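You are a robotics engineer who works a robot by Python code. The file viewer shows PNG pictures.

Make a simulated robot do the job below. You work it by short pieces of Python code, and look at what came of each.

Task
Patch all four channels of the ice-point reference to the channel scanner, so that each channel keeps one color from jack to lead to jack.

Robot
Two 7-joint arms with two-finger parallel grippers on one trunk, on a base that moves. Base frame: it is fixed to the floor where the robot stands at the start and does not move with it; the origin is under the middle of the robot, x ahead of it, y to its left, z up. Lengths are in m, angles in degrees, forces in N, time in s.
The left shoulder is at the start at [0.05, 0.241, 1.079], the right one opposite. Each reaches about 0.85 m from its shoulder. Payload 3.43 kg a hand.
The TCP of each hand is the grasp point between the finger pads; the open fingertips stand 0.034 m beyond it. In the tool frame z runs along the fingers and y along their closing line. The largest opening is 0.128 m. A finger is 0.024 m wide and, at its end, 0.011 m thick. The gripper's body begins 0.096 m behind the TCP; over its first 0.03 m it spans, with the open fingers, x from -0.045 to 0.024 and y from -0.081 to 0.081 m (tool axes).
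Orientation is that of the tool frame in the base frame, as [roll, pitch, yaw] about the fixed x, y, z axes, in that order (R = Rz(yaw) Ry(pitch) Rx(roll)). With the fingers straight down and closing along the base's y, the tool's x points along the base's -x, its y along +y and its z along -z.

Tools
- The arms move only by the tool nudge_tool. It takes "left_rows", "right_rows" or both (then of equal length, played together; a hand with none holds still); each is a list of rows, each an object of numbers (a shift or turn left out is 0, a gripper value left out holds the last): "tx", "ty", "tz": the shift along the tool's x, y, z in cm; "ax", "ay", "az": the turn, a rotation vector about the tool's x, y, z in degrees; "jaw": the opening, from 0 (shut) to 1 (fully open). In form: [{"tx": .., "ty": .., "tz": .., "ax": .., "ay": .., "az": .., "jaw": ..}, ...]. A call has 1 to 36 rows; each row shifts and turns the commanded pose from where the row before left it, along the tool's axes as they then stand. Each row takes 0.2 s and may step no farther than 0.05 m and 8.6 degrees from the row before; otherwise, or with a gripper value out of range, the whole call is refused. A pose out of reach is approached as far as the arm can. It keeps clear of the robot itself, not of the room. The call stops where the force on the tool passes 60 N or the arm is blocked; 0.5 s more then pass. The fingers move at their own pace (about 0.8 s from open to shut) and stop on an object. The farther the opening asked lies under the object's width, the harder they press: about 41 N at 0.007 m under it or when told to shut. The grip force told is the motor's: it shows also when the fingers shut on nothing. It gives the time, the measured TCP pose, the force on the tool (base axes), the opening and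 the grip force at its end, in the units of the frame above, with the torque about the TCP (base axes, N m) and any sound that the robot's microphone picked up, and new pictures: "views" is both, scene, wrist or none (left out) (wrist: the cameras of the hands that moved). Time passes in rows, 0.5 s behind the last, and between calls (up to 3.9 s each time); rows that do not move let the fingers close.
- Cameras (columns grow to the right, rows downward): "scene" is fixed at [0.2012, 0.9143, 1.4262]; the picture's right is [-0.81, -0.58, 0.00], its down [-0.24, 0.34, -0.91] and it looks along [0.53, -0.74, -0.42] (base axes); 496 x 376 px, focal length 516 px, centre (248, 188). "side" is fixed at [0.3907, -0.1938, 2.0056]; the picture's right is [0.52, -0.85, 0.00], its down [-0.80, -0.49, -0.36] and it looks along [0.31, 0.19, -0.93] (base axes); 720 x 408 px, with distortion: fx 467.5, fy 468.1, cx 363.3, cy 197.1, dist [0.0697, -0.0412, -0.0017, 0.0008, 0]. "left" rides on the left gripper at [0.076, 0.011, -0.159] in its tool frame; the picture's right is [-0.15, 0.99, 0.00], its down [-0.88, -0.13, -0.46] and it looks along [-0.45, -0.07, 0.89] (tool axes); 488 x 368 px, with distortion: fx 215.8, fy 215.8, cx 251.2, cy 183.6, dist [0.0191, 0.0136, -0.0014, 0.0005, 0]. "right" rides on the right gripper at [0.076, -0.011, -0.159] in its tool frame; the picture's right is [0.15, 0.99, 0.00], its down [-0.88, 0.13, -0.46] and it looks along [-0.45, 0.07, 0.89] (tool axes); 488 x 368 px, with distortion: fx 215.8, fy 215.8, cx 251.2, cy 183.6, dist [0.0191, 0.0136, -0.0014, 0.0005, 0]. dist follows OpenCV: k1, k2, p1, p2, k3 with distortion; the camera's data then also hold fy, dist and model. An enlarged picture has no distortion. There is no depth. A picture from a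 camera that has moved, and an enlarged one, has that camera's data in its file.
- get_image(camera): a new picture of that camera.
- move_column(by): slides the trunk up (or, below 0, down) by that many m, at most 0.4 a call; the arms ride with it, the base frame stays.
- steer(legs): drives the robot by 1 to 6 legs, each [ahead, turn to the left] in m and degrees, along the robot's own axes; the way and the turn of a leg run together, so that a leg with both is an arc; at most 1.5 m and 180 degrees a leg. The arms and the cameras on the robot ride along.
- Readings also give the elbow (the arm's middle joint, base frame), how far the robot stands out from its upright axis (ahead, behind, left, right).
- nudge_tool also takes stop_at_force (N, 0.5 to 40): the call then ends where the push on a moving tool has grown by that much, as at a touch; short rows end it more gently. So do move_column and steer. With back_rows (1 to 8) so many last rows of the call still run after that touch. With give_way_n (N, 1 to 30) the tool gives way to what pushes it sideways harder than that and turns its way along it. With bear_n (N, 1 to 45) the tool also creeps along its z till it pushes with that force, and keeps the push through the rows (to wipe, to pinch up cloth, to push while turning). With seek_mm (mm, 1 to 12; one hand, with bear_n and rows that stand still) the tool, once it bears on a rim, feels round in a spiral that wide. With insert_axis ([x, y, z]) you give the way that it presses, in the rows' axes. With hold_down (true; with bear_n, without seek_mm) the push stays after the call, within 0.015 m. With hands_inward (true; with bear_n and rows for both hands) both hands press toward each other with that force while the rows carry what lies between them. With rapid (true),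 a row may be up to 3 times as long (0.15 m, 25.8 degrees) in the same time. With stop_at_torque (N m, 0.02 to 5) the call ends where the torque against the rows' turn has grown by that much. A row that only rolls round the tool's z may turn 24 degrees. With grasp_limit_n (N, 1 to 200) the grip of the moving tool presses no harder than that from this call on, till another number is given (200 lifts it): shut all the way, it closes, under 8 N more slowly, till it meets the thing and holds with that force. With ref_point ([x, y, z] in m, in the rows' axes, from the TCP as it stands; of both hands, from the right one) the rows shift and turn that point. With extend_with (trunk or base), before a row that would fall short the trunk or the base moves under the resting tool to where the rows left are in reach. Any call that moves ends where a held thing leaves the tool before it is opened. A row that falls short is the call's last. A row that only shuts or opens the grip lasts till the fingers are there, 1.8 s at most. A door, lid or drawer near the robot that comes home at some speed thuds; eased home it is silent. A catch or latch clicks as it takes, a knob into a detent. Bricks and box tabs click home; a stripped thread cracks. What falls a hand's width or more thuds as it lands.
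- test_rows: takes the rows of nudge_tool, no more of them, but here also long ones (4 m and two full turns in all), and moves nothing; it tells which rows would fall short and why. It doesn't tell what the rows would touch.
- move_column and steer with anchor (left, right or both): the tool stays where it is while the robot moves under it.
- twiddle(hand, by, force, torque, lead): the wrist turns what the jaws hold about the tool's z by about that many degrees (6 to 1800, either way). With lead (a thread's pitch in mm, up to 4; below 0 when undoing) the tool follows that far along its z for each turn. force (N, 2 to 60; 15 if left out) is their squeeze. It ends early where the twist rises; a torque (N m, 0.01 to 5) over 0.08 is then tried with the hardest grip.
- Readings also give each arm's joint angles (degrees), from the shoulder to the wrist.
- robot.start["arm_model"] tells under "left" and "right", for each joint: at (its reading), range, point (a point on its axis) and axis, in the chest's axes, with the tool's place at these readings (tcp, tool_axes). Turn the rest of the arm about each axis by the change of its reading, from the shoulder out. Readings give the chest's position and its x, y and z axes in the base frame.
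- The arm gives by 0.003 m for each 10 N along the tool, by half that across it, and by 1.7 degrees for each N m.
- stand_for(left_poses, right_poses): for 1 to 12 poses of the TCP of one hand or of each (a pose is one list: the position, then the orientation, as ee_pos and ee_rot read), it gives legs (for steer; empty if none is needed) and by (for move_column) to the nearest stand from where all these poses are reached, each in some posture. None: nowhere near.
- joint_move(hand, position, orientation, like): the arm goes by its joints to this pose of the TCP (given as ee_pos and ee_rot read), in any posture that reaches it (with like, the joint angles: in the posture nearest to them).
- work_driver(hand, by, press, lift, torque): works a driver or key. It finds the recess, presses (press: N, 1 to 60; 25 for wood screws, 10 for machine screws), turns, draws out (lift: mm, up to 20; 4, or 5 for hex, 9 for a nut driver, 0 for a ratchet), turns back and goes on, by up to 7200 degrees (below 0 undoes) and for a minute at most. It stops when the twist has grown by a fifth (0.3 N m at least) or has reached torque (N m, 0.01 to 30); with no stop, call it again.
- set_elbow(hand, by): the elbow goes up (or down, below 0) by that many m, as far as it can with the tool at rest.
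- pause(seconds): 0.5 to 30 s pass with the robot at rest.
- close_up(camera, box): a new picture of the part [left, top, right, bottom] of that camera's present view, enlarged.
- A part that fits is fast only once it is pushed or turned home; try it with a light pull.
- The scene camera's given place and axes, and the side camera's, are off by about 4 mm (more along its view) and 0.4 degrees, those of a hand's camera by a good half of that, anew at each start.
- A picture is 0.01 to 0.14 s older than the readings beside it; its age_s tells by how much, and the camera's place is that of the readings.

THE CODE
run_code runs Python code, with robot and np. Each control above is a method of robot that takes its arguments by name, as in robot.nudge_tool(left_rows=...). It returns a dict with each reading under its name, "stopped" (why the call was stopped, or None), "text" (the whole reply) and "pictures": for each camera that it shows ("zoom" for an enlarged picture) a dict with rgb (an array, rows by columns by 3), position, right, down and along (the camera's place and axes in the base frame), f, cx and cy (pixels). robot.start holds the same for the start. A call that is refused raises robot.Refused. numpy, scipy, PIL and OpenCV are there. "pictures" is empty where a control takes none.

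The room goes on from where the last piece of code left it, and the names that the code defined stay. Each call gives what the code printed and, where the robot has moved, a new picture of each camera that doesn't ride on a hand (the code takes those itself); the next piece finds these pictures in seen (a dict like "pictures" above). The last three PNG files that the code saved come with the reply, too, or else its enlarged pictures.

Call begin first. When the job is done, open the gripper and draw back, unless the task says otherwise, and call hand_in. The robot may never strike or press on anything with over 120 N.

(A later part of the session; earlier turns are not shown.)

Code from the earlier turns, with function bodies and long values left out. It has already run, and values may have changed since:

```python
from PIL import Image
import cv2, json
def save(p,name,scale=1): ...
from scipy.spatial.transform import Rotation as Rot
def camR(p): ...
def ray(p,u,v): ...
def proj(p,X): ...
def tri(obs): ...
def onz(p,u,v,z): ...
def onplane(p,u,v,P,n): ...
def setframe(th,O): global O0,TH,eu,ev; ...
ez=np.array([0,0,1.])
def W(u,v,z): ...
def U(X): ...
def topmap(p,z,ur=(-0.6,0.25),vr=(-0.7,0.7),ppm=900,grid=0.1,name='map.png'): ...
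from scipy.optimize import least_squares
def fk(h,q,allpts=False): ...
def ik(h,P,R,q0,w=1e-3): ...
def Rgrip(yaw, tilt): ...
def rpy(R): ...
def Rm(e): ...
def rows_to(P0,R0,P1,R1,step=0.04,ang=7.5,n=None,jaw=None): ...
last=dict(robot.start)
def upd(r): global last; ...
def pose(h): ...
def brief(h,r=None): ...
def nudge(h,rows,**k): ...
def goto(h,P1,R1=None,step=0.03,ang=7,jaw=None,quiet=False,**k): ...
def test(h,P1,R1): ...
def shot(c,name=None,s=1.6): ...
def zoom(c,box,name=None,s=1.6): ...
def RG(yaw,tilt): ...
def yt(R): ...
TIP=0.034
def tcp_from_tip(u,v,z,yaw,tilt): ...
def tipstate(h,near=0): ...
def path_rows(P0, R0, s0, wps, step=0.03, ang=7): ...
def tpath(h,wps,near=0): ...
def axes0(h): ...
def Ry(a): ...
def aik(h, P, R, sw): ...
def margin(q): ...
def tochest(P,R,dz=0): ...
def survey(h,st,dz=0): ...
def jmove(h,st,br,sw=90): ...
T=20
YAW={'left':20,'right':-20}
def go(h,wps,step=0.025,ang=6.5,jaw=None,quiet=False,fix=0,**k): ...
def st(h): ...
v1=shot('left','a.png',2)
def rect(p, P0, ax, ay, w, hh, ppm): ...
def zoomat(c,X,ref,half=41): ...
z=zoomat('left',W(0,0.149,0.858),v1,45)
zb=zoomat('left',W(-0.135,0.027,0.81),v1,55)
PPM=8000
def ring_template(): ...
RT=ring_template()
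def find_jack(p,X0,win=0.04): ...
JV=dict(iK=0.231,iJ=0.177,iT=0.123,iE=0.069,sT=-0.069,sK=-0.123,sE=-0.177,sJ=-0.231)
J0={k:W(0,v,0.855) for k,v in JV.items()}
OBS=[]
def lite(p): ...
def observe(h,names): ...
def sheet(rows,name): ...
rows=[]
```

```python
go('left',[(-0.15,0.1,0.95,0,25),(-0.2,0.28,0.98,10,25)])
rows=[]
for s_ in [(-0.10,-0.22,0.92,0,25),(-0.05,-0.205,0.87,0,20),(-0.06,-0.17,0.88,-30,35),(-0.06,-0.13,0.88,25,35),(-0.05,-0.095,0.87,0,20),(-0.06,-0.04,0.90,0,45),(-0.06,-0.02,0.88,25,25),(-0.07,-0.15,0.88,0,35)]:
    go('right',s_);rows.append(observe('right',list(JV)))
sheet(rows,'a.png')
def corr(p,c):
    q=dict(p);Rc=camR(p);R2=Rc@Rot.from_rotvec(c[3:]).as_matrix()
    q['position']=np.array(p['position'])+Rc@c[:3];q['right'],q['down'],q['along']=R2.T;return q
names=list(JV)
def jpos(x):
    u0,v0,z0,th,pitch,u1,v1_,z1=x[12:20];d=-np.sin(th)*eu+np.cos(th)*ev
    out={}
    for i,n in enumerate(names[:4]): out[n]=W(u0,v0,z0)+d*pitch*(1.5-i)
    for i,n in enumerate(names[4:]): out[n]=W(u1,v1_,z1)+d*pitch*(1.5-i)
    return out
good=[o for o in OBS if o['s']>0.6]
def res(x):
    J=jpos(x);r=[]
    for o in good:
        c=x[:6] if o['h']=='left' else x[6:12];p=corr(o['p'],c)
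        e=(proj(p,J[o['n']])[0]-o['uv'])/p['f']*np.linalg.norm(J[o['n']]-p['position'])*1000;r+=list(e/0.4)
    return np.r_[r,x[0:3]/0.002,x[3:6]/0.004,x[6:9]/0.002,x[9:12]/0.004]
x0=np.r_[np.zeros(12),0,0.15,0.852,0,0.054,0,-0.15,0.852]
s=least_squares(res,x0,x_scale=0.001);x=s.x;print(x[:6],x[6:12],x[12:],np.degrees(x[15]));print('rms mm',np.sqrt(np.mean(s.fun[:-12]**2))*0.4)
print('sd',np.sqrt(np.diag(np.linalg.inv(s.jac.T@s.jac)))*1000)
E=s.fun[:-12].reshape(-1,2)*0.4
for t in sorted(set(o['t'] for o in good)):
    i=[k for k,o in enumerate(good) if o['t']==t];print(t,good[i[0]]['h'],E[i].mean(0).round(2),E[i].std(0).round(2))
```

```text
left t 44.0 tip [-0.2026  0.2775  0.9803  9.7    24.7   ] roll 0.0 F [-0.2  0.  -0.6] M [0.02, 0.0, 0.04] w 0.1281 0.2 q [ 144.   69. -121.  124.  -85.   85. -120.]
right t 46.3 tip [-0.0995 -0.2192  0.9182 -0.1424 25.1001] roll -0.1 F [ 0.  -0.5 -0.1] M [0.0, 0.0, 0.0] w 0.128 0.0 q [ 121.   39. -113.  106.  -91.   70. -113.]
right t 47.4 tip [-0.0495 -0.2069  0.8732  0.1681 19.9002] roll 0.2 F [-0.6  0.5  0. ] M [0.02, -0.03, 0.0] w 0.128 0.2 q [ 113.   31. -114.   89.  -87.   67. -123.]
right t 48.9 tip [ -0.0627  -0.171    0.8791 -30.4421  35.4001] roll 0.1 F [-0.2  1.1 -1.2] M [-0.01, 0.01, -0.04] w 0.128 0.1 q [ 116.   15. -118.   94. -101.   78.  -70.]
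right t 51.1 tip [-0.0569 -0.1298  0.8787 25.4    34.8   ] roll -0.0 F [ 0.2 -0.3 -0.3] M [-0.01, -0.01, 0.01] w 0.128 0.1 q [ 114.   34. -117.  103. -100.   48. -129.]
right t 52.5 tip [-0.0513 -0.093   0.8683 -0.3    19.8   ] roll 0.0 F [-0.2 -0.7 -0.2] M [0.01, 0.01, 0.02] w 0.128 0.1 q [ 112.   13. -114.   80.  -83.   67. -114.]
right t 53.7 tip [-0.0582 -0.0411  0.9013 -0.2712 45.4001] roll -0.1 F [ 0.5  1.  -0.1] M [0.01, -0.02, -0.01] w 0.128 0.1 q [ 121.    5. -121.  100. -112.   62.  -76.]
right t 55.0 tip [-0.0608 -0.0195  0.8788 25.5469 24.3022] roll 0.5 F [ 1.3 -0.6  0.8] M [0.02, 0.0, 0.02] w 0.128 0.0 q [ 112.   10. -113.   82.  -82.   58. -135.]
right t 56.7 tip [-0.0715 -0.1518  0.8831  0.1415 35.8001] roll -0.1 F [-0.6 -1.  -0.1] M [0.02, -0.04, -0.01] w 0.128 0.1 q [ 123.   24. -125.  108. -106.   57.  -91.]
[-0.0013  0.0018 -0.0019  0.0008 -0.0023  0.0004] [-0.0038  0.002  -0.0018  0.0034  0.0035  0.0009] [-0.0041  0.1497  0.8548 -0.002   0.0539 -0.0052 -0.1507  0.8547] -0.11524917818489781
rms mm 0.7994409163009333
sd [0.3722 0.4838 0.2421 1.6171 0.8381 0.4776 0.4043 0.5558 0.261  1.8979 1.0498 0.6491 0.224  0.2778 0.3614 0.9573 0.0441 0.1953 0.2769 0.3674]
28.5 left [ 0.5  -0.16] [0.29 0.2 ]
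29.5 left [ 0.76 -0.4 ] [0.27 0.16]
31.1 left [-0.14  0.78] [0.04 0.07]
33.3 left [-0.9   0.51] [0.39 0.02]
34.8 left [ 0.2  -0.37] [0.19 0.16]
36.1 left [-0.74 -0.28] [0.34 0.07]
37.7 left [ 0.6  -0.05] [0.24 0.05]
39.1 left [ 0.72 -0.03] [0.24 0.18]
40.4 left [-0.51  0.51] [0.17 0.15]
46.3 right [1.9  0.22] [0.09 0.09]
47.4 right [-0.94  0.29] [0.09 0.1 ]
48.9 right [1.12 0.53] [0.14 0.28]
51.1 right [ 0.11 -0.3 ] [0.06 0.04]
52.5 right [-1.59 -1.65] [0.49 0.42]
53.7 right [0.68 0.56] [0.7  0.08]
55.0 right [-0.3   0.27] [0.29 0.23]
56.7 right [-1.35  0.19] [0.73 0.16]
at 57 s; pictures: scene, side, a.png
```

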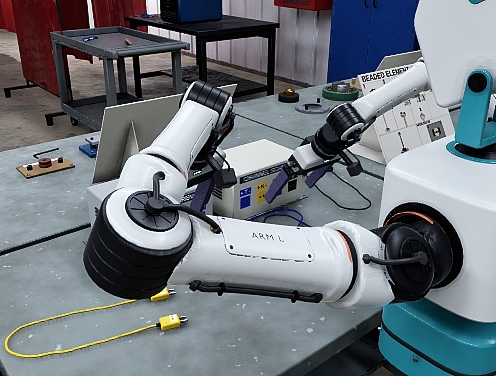

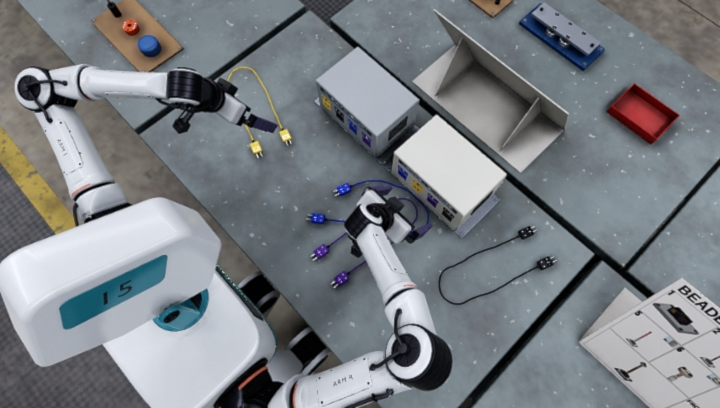

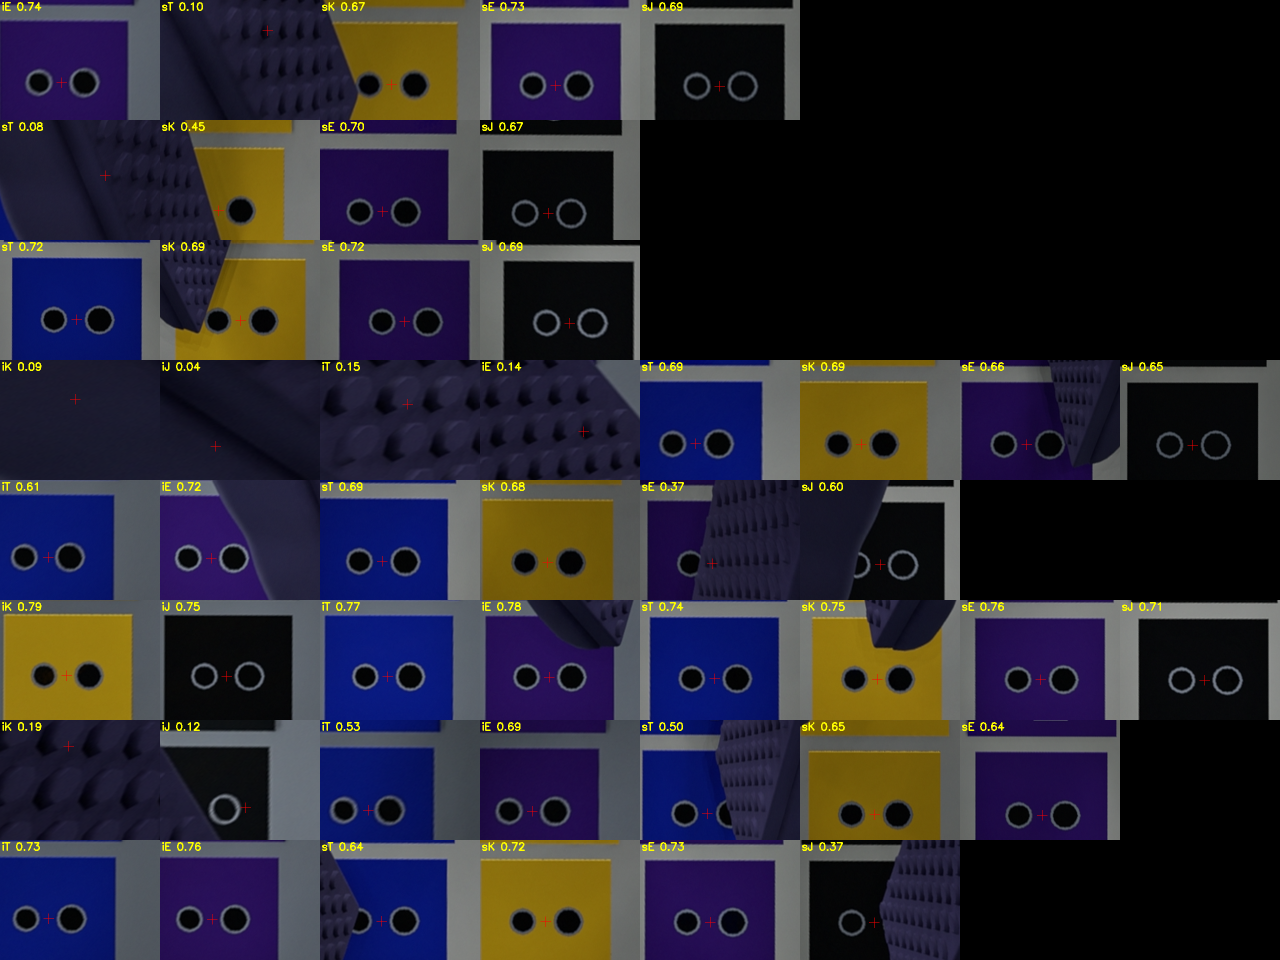

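```python
CC={'left':x[:6].copy(),'right':x[6:12].copy()};J0=jpos(x)
for n in J0:print(n,U(J0[n]))
CMD={h:pose(h) for h in('left','right')}
def apply_rows(P,R,rows):
    for r in rows:
        P=P+R@np.array([r.get('tx',0),r.get('ty',0),r.get('tz',0)])/100
        R=R@Rot.from_rotvec(np.radians([r.get('ax',0),r.get('ay',0),r.get('az',0)])).as_matrix()
    return P,R
def nudge(h,rows,gain=0.25,**k):
    r=upd(robot.nudge_tool(**{h+'_rows':rows},**k))
    P,R=apply_rows(*CMD[h],rows);Pm,Rm_=pose(h);rv=Rot.from_matrix(R.T@Rm_).as_rotvec()
    if r['stopped'] or 'out of reach' in r['text'] or 'bear_n' in k or np.linalg.norm(P-Pm)>0.006:
        if not r['stopped'] and 'bear_n' not in k: print('resync',(Pm-P)*1000)
        CMD[h]=(Pm,R@Rot.from_rotvec(rv*(1 if np.linalg.norm(rv)>0.015 else 0.4)).as_matrix())
    else: CMD[h]=(P+gain*(Pm-P),R@Rot.from_rotvec(gain*rv).as_matrix())
    return r
def cstate(h,near=None):
    near=YAW[h] if near is None else near
    P,R=CMD[h];t=U(P+TIP*R[:,2]);y,tl=yt(R);y=y+360*np.round((near-y)/360);return np.r_[t,y,tl]
def go(h,wps,step=0.025,ang=6.5,jaw=None,quiet=False,**k):
    if np.ndim(wps)==1: wps=[wps]
    rows,idx=path_rows(*CMD[h],cstate(h),wps,step,ang)
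    if jaw is not None: rows[0]['jaw']=float(jaw)
    for i in range(0,len(rows),36):
        r=nudge(h,rows[i:i+36],**k)
        bad=r['stopped'] or 'out of reach' in r['text']
        if bad:
            print('!!',r['stopped'],[l for l in r['text'].split('\n') if 'reach' in l]);break
    YAW[h]=cstate(h,wps[-1][3])[3]
    if not quiet: st(h)
    return r
def st(h):
    P,R=pose(h);roll=np.degrees(np.arcsin(R[2,1]))
    print(h,'t',last['time'],'tip',tipstate(h,YAW[h]),'cmd',cstate(h),'roll %.1f'%roll,'F',(np.array(last[h+'_ft_force'])@np.array([eu,ev,ez]).T).round(1),'M',last[h+'_moment'],'w',last[h+'_grip_width'],last[h+'_gripper_force'],'q',np.round(last[h+'_joint angles']))
def fixcam(p,h):
    # corrected mount, and the filtered pose in place of the noisy reading
    q=corr(p,CC[h]);Pm,Rm_=pose(h);P,R=CMD[h];dR=R@Rm_.T
    q['position']=P+dR@(q['position']-Pm)
    for k in('right','down','along'):q[k]=dR@q[k]
    return q
def look(h,X,half=41):
    ref=shot(h);return fixcam(zoomat(h,X,ref,half),h)
go('right',[(-0.15,-0.3,0.95,0,25),(-0.22,-0.42,0.98,0,25)])
go('left',[(-0.2,0.1,0.93,80,20),(-0.135,0.027,0.86,168,20)],jaw=0.4)
zb1=look('left',W(-0.135,0.027,0.81),45);save(zb1,'a.png',2);shot('left','b.png',2)
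Image.fromarray(rect(zb1,W(-0.135,0.027,0.815),-ev,eu,0.08,0.08,10000)).save('c.png')
```

```text
iK [-0.004   0.2306  0.8548]
iJ [-0.0041  0.1766  0.8548]
iT [-0.0042  0.1227  0.8548]
iE [-0.0043  0.0688  0.8548]
sT [-0.0051 -0.0698  0.8547]
sK [-0.0052 -0.1237  0.8547]
sE [-0.0053 -0.1776  0.8547]
sJ [-0.0054 -0.2316  0.8547]
right t 60.0 tip [-0.2235 -0.419   0.9774  0.1155 25.0002] cmd [-0.2209 -0.4198  0.9793  0.0289 25.0001] roll -0.2 F [-0.9 -0.6 -0.3] M [-0.03, -0.02, 0.02] w 0.128 0.0 q [ 146.   84. -118.  124.  -86.   90. -141.]
left t 65.4 tip [ -0.1328   0.0288   0.862  168.1645  19.8008] cmd [ -0.1344   0.0274   0.8605 168.041   19.9502] roll -0.4 F [-0.5 -0.1 -0.2] M [-0.02, 0.03, 0.01] w 0.0509 0.1 q [ 107.   -3. -127.   42.  -43.   98.   23.]
at 65 s; pictures: scene, side, a.png, b.png, c.png
```

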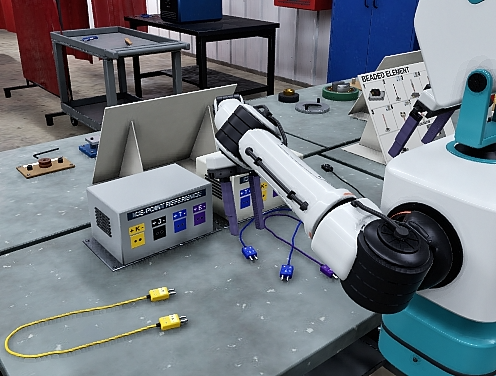

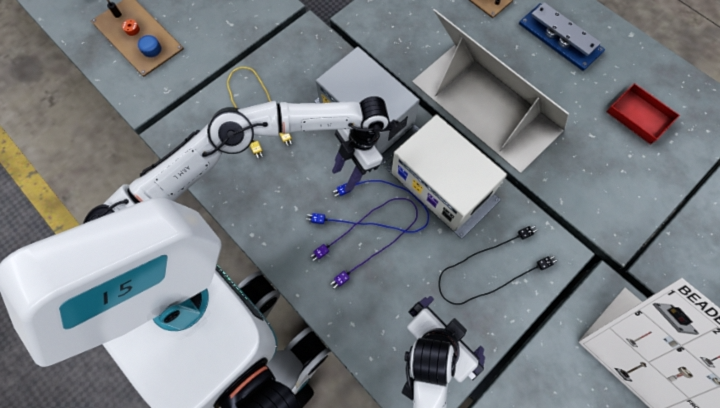

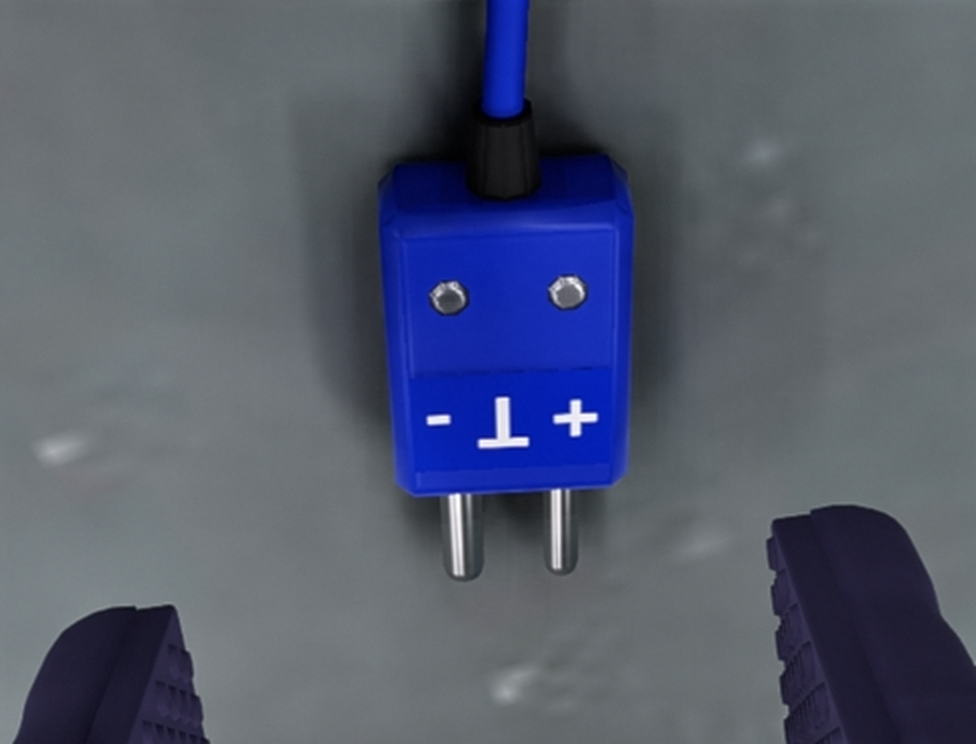

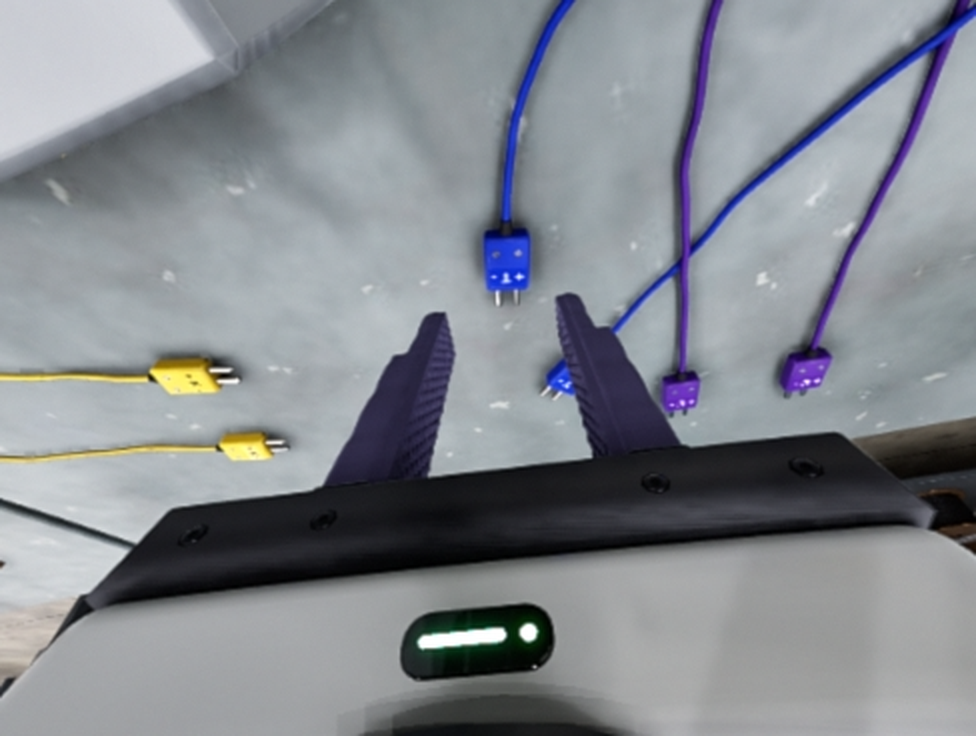

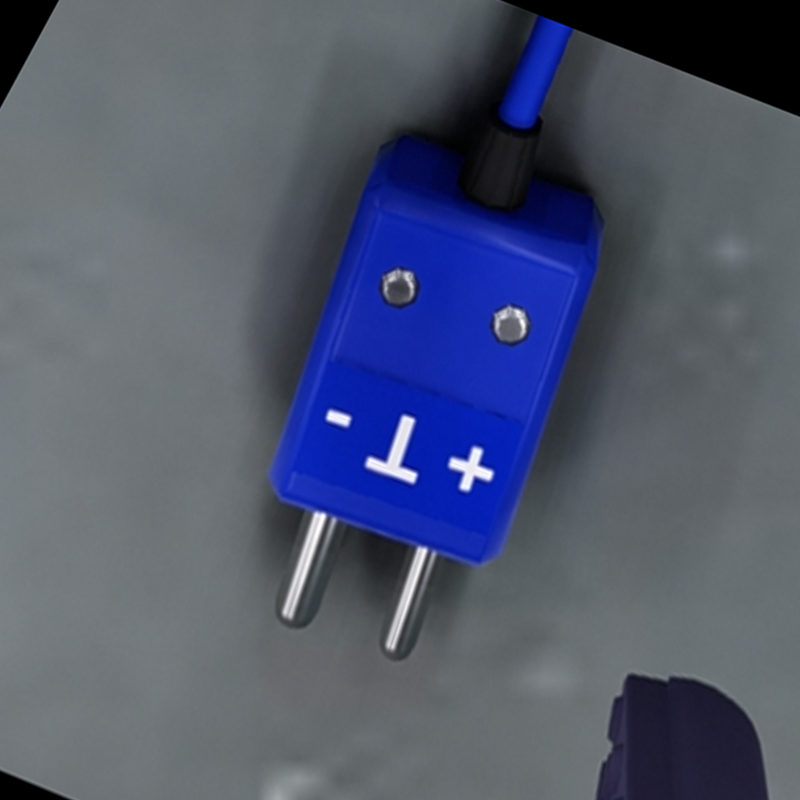

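```python
zbc=corr(zb,CC['left'])
def rp(p,P0,x,y,ax=None,ay=None,ppm=10000,c=400):
    ax=-ev if ax is None else ax;ay=eu if ay is None else ay
    return proj(p,P0+ax*(x-c)/ppm-ay*(y-c)/ppm)[0]
F={}
for n,a,b in [('s-',(361,293),(399,287)),('s+',(473,330),(511,324)),('plus',(436,470),(471,468)),('minus',(304,420),(338,418)),('p-',(210,672),(296,608)),('p+',(313,708),(398,643)),('rl',(330,210),(369,203)),('lab',(296,362),(333,359))]:
    X,e=tri([(zbc,*rp(zb,W(-0.135,0.027,0.813),*a)),(zb1,*rp(zb1,W(-0.135,0.027,0.815),*b))]);F[n]=U(X);print(n,F[n],e)
print(np.linalg.norm(F['s-']-F['s+']),np.linalg.norm(F['p-']-F['p+']))
d=(F['p-']+F['p+']-F['s-']-F['s+'])/2;print(d,np.degrees(np.arctan2(d[1],d[0])))
yaw=np.degrees(np.arctan2(d[1],d[0]))
def fw(yaw): return eu*np.cos(np.radians(yaw))+ev*np.sin(np.radians(yaw))
c=W(*((F['s-']+F['s+'])/2));
def gridim(im,ppm,stepmm=5):
    im=im.copy();H,Wd=im.shape[:2]
    for i in range(-20,21):
        for j in range(-20,21):
            cv2.drawMarker(im,(int(Wd/2+i*stepmm*ppm/1000),int(H/2+j*stepmm*ppm/1000)),(255,0,0) if i or j else (0,255,0),cv2.MARKER_CROSS,7,1)
    return im
Image.fromarray(np.hstack([gridim(rect(p,c+0.012*fw(yaw),fw(yaw-90),fw(yaw),0.05,0.08,10000),10000) for p in(zbc,zb1)])).save('a.png')
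p=zoom('scene',[215,160,297,265],'b.png',2)
```

```text
s- [-0.1245  0.0276  0.8134] [0.0003, 0.0003]
s+ [-0.1282  0.0163  0.8134] [0.0002, 0.0002]
plus [-0.1425  0.0203  0.8137] [0.0002, 0.0002]
minus [-0.1375  0.0336  0.8138] [0.0002, 0.0002]
p- [-0.1612  0.0395  0.8075] [0.0004, 0.0004]
p+ [-0.1649  0.0289  0.8075] [0.0003, 0.0003]
rl [-0.1161  0.0306  0.8133] [0.0003, 0.0003]
lab [-0.1316  0.0342  0.8136] [0.0003, 0.0003]
0.011906463727080612 0.011262941807189746
[-0.0366  0.0122 -0.0059] 161.53497417608236
at 65 s; pictures: a.png, b.png
```

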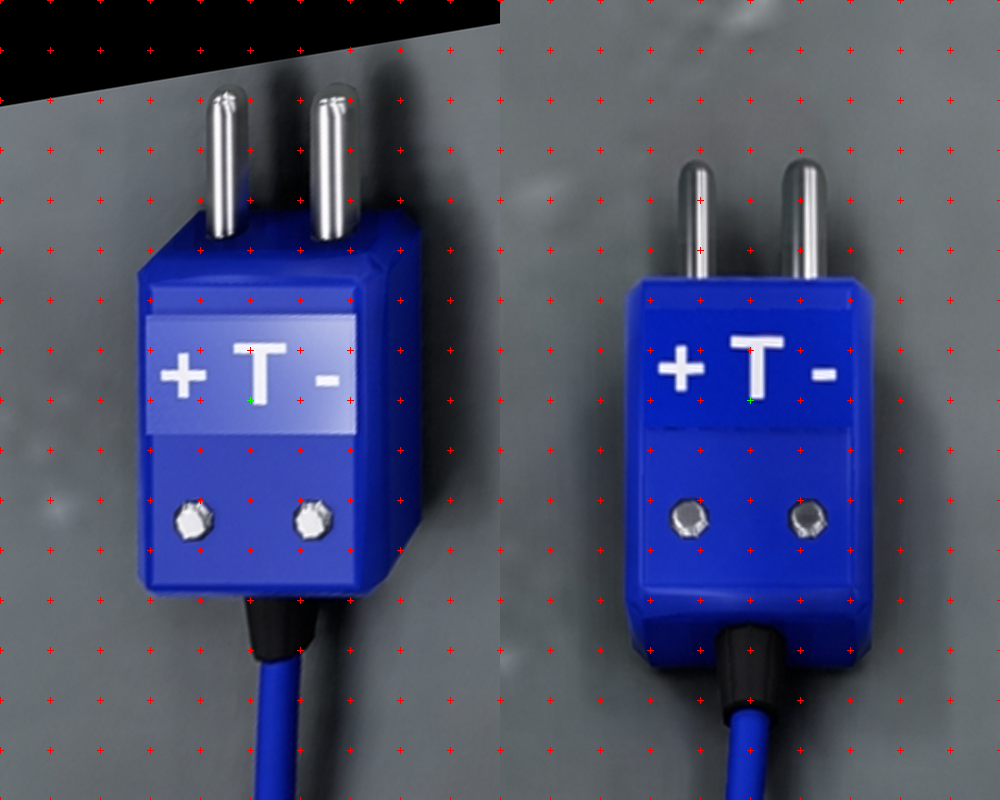

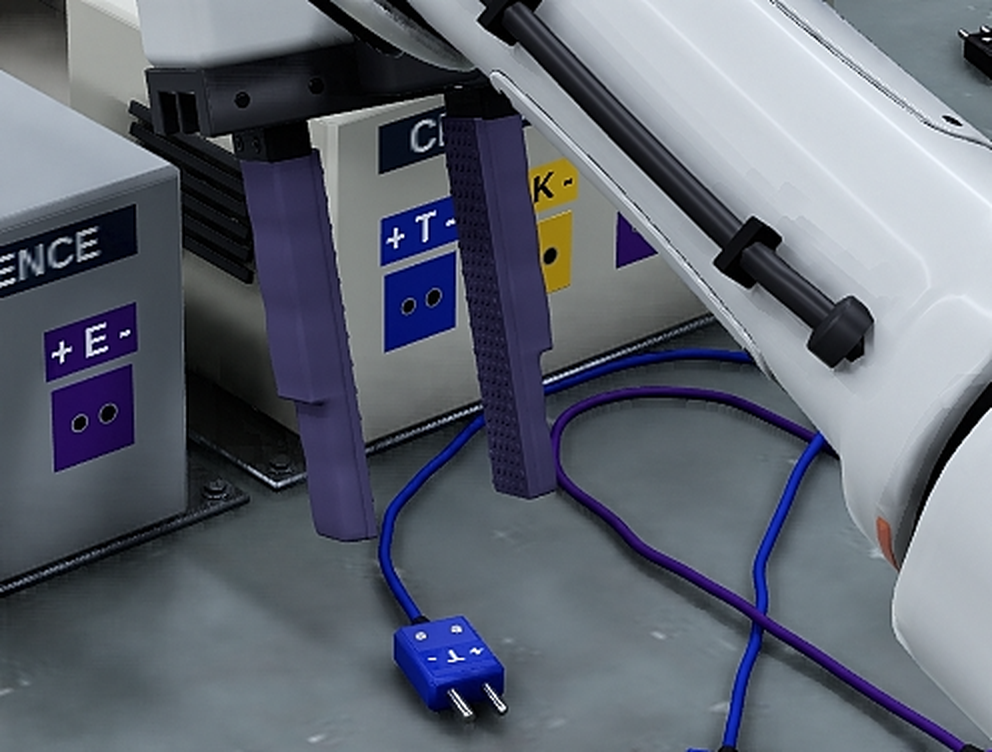

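```python
def gpt(su,sv,yaw,off=0.006): return su+off*np.cos(np.radians(yaw)),sv+off*np.sin(np.radians(yaw))
gy=161.2;gu,gv=gpt(-0.1264,0.0220,gy);T=15
go('left',[(gu,gv,0.84,gy,T)])
go('left',[(gu,gv,0.812,gy,T)],step=0.01,stop_at_force=8)
r=go('left',[(gu,gv,0.800,gy,T)],step=0.001,stop_at_force=3);print(r['text'])
z=look('left',W(gu,gv,0.81),45);save(z,'a.png',2)
p=zoom('scene',[205,190,287,275],'b.png',2)
```

```text
left t 66.5 tip [ -0.1308   0.0255   0.8408 161.1     14.8   ] cmd [ -0.1318   0.0243   0.8402 161.175   14.95  ] roll -0.0 F [ 0.2 -1.  -0.2] M [0.04, -0.01, 0.0] w 0.0509 0.1 q [ 108.    0. -127.   52.  -46.   89.   21.]
left t 68.1 tip [ -0.1285   0.0248   0.811  161.1257  14.9   ] cmd [ -0.1312   0.0241   0.8118 161.1814  14.975 ] roll 0.1 F [0.4 0.  0.2] M [-0.01, -0.01, -0.01] w 0.0509 0.2 q [ 106.    0. -128.   52.  -48.   86.   21.]
!! stopped in row 11 (left hand): the force on the tool changed by as much as was asked; the commanded pose now lies on the row's line, as far along as the tool got []
left t 70.8 tip [ -0.1322   0.0252   0.8034 161.1     14.8   ] cmd [ -0.1323   0.0252   0.8034 161.16    14.92  ] roll -0.0 F [ 0.5 -0.1  0.1] M [-0.03, -0.03, 0.0] w 0.0509 0.0 q [ 105.    0. -128.   53.  -48.   85.   22.]
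time: 70.8
left_ee_pos: [0.7848, 0.1013, 0.8363]
left_ee_rot: [-180.0, 14.8, -33.7]
left_ft_force: [0.5, -0.2, 0.1]
left_moment: [-0.03, -0.03, 0.0]
left_grip_width: 0.0509
left_gripper_force: 0.0
left_joint angles: [105.0, 0.2, -127.7, 52.9, -48.0, 85.4, 21.5]
left_elbow: [0.6626, 0.298, 1.1475]
right_ee_pos: [0.5629, -0.2967, 1.0081]
right_ee_rot: [180.0, 24.6, 165.1]
right_ft_force: [0.6, -0.4, -0.5]
right_moment: [0.0, 0.0, 0.03]
right_grip_width: 0.128
right_gripper_force: 0.1
right_joint angles: [145.8, 83.2, -118.3, 123.1, -85.6, 90.4, -140.8]
right_elbow: [0.2118, -0.3834, 1.1178]
left joints allow a turn about the tool's z of: [200.0, -150.0]
trunk travel left (down, up): [-0.25, 0.151]
robot x, y, heading: [0.2631, 0.171, -15.0]
stands out: [0.655, 0.28, 0.302, 0.611]
chest position: [0.2629, 0.1686, 1.0783]
chest axes: [[0.9671, -0.2543, 0.0], [0.2543, 0.9671, 0.0], [0.0, 0.0, 1.0]]
stopped in row 11 (left hand): the force on the tool changed by as much as was asked; the commanded pose now lies on the row's line, as far along as the tool got
at 71 s; pictures: scene, side, a.png, b.png
```

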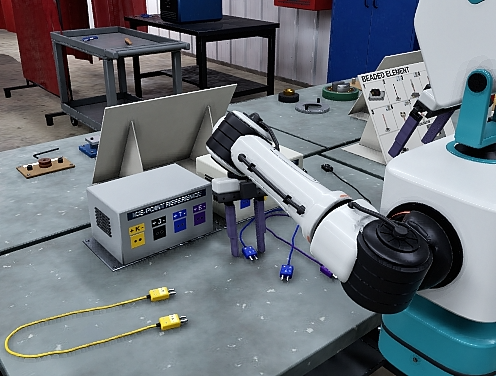

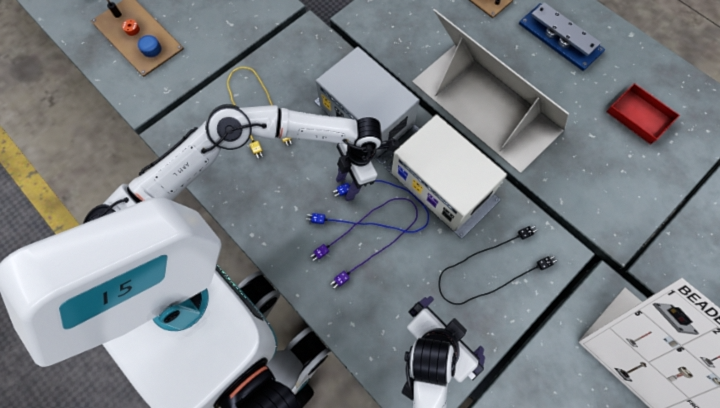

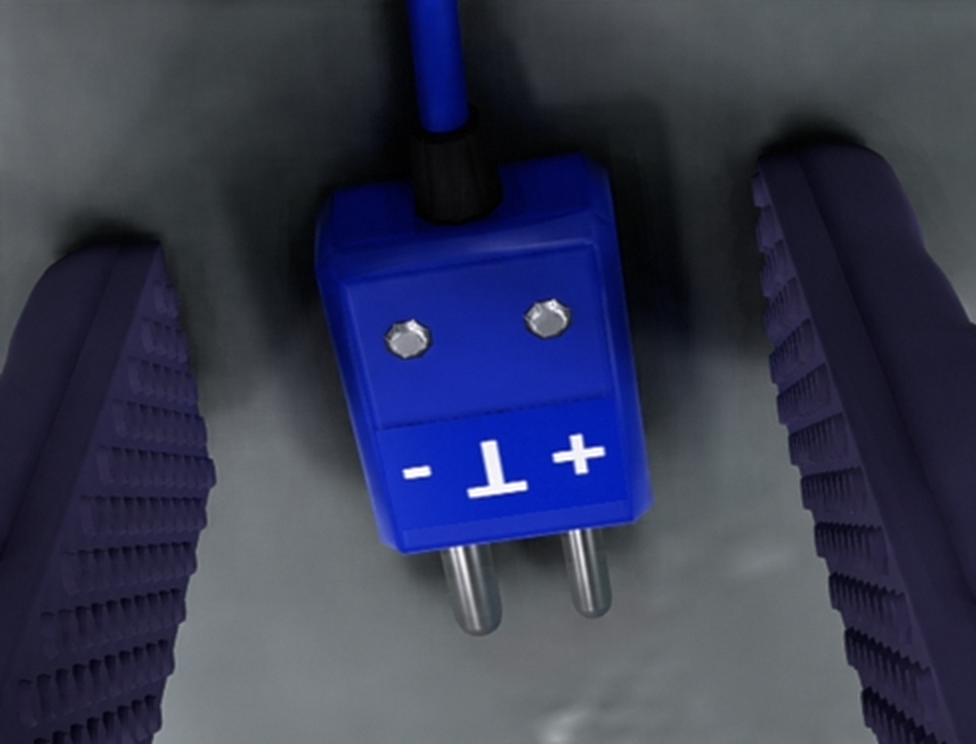

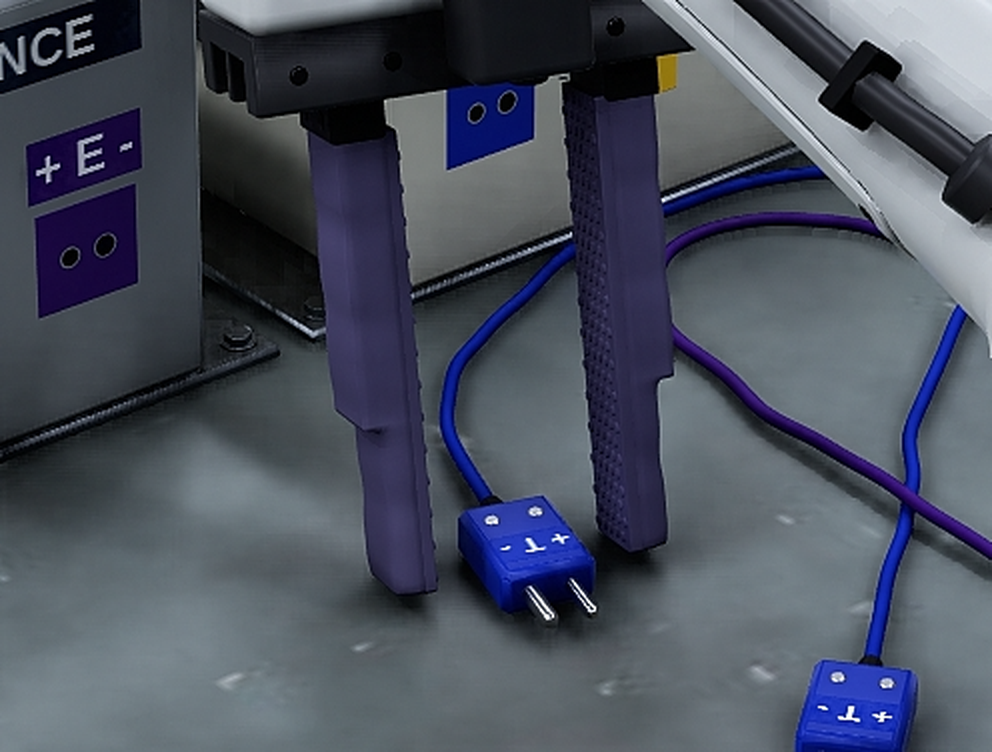

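```python
def jaw(h,w,n=1):
    r=nudge(h,[dict(jaw=float(w))]+[dict()]*(n-1),gain=0.2);return r
s0=cstate('left');s0[2]+=0.0007
go('left',s0,jaw=0.25);jaw('left',0,2);st('left')
za=look('left',W(gu,gv,0.81),41)
s0=cstate('left');s0[2]=0.85
go('left',s0,step=0.012)
zg=look('left',W(gu,gv,0.855),41)
Image.fromarray(np.hstack([za['rgb'],zg['rgb']])).resize((1464,558),Image.LANCZOS).save('a.png')
shot('left','b.png',2)
```

```text
left t 72.2 tip [ -0.1309   0.0255   0.8037 161.1     14.8   ] cmd [ -0.132    0.0253   0.804  161.145   14.89  ] roll -0.0 F [0.4 0.3 0.1] M [-0.02, -0.02, 0.0] w 0.0319 0.0 q [ 105.    1. -126.   53.  -50.   86.   22.]
left t 73.2 tip [ -0.131    0.0257   0.8037 161.5     14.8   ] cmd [ -0.1318   0.0254   0.804  161.216   14.872 ] roll 0.0 F [ 0.3 -1.  -0.1] M [0.02, 0.0, 0.01] w 0.0242 41.1 q [ 105.    1. -126.   53.  -50.   86.   22.]
left t 74.4 tip [ -0.1323   0.0237   0.8499 161.4     14.8   ] cmd [ -0.1319   0.0249   0.85   161.262   14.854 ] roll 0.0 F [ 0.5 -0.1 -0.7] M [0.05, 0.01, -0.01] w 0.0242 41.6 q [ 109.    1. -124.   53.  -48.   91.   22.]
at 74 s; pictures: scene, side, a.png, b.png
```

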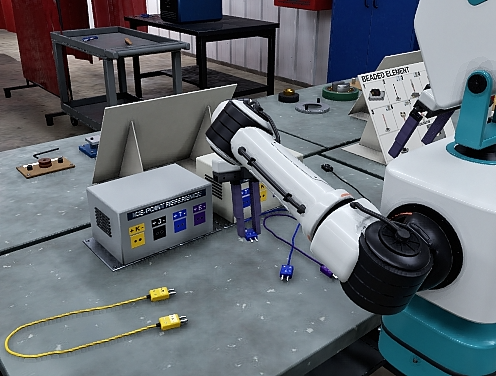

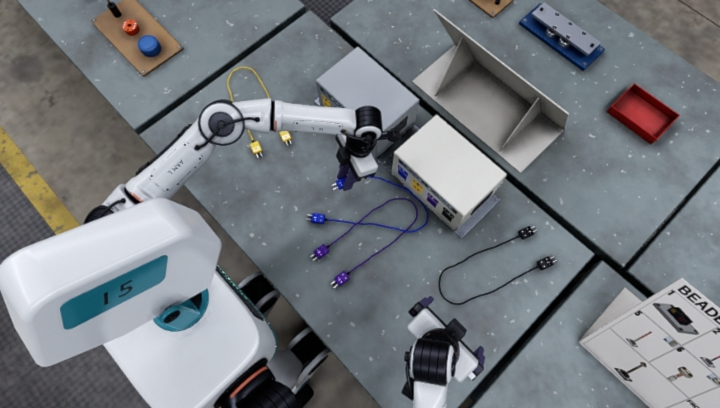

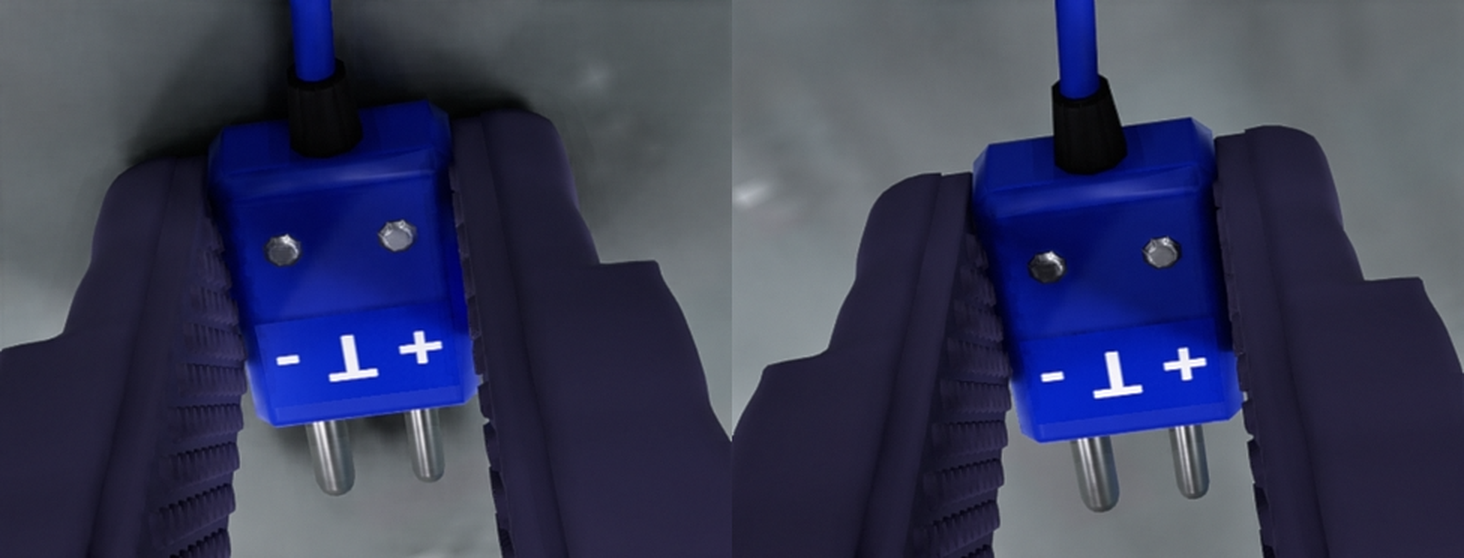

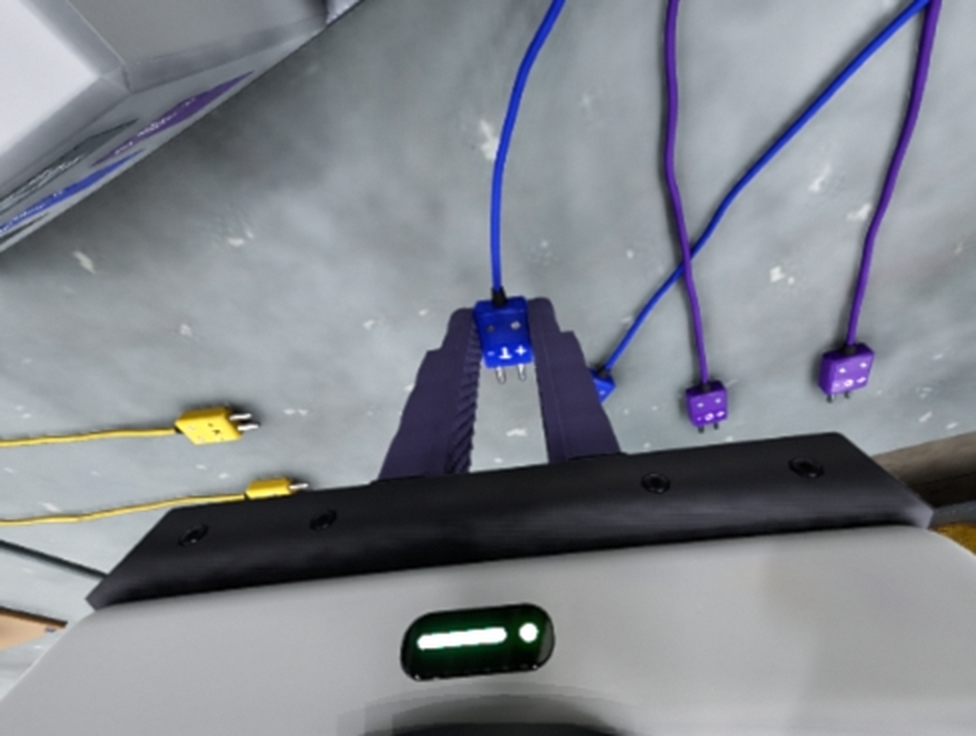

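```python
go('left',[(-0.13,0.025,0.865,90,15),(-0.10,0.0,0.865,30,15)],ang=5.5)
shot('left','a.png',2)
go('left',[(-0.075,-0.04,0.86,0,15),(-0.07,-0.07,0.853,0,15)],ang=5.5,step=0.012)
shot('left','b.png',2)
```

```text
left t 79.8 tip [-0.0986  0.0001  0.8645 30.3259 15.    ] cmd [-0.0997  0.      0.8649 30.0815 15.    ] roll 0.1 F [-0.5 -0.3  0.5] M [-0.03, -0.02, 0.02] w 0.0241 41.5 q [ 113.    7. -114.   79.  -78.   77.  -83.]
left t 82.1 tip [-0.0698 -0.0698  0.8519  0.0518 15.0002] cmd [-0.0699 -0.0699  0.8527  0.0129 15.    ] roll 0.2 F [-0.1 -0.3 -0.4] M [0.0, -0.01, 0.0] w 0.0242 41.6 q [ 107.    0. -111.   68.  -80.   72. -115.]
at 82 s; pictures: scene, side, a.png, b.png
```

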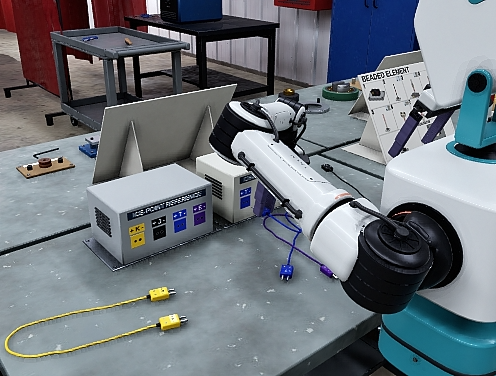

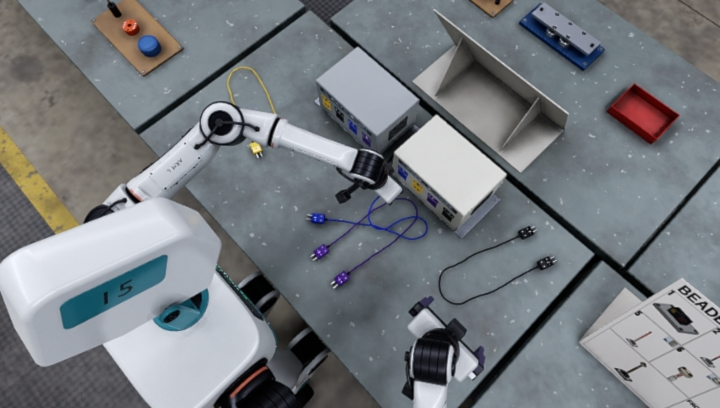

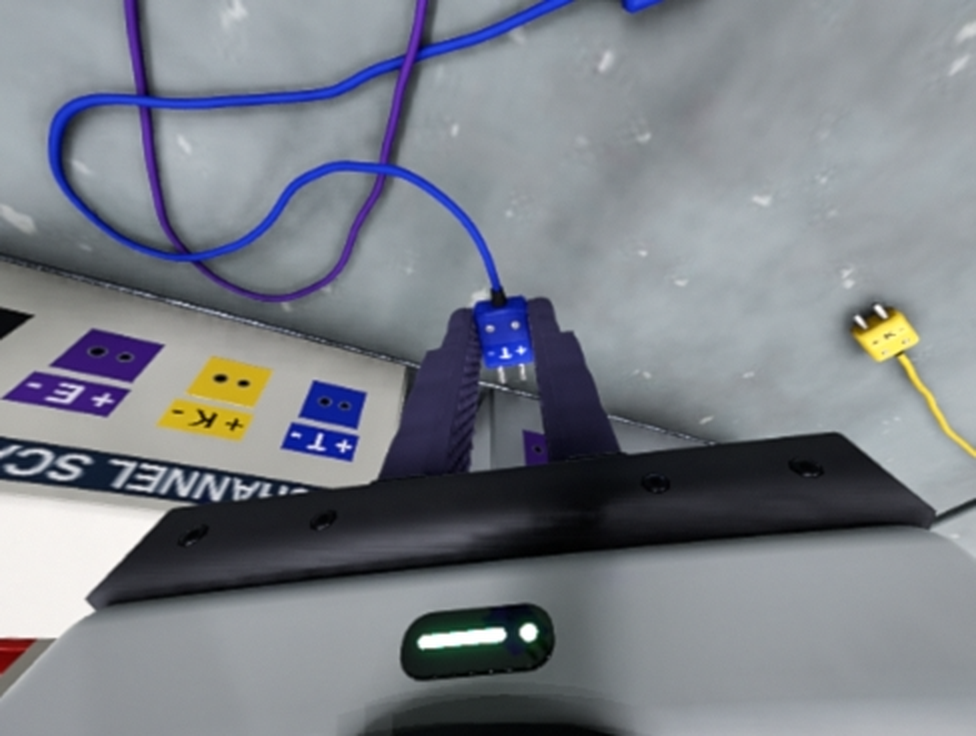

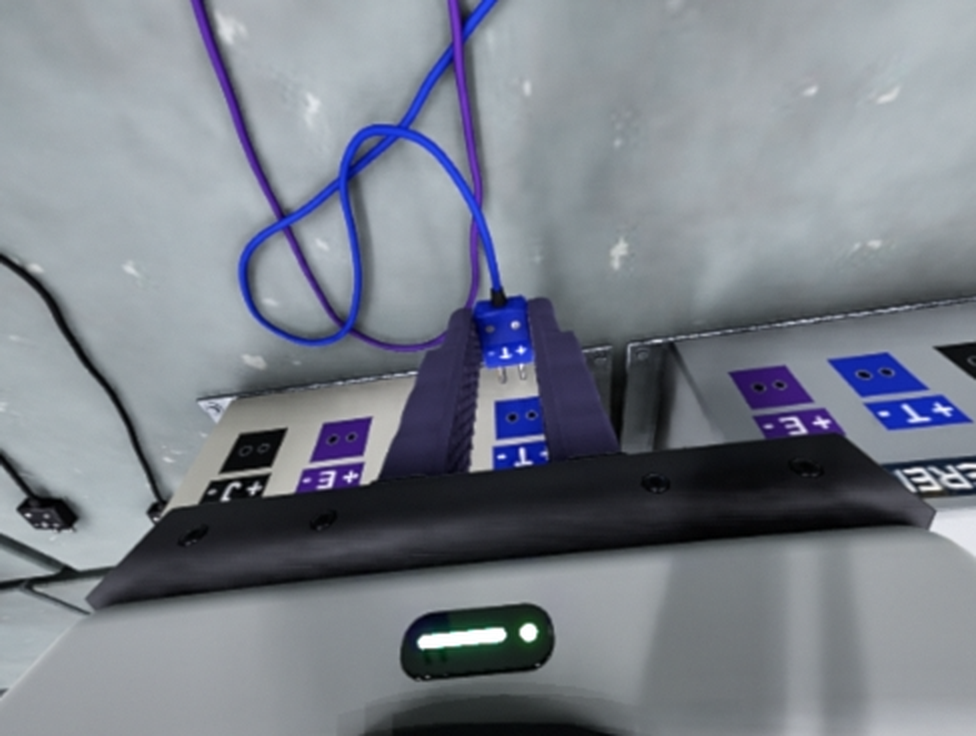

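```python
def pinpos(h,fwd=0.0345,up=0.0028,T=15):
    P,R=CMD[h];t=np.radians(T);f=R[:,2]*np.sin(t)-R[:,0]*np.cos(t);n=-R[:,2]*np.cos(t)-R[:,0]*np.sin(t)
    return P+TIP*R[:,2]+f*fwd+n*up,f,n
go('left',[(-0.044,-0.0698,0.852,0,15)],step=0.008)
zz=look('left',J0['sT']-0.012*eu,41);save(zz,'a.png',2)
X,s_,im=find_jack(zz,J0['sT']);print(U(X),s_)
Pp,f,n=pinpos('left');print(U(Pp))
Image.fromarray(np.hstack([gridim(rect(zz,J0['sT'],-ev,ez,0.05,0.06,10000),10000),gridim(rect(zz,Pp-0.01*f,-ev,f,0.05,0.06,10000),10000)])).save('b.png')
p=zoom('scene',[215,165,297,228],'c.png',2)
```

```text
left t 83.2 tip [-0.0428 -0.0707  0.8524  0.0514 14.9002] cmd [-0.0437 -0.07    0.8521  0.0129 14.975 ] roll 0.2 F [-0.7  0.7 -0.2] M [-0.01, 0.04, 0.0] w 0.0242 41.1 q [ 105.   -2. -110.   58.  -79.   73. -121.]
[-0.0051 -0.0688  0.8528] 0.6037233471870422
[-0.0092 -0.07    0.8549]
at 83 s; pictures: scene, side, a.png, b.png, c.png
```

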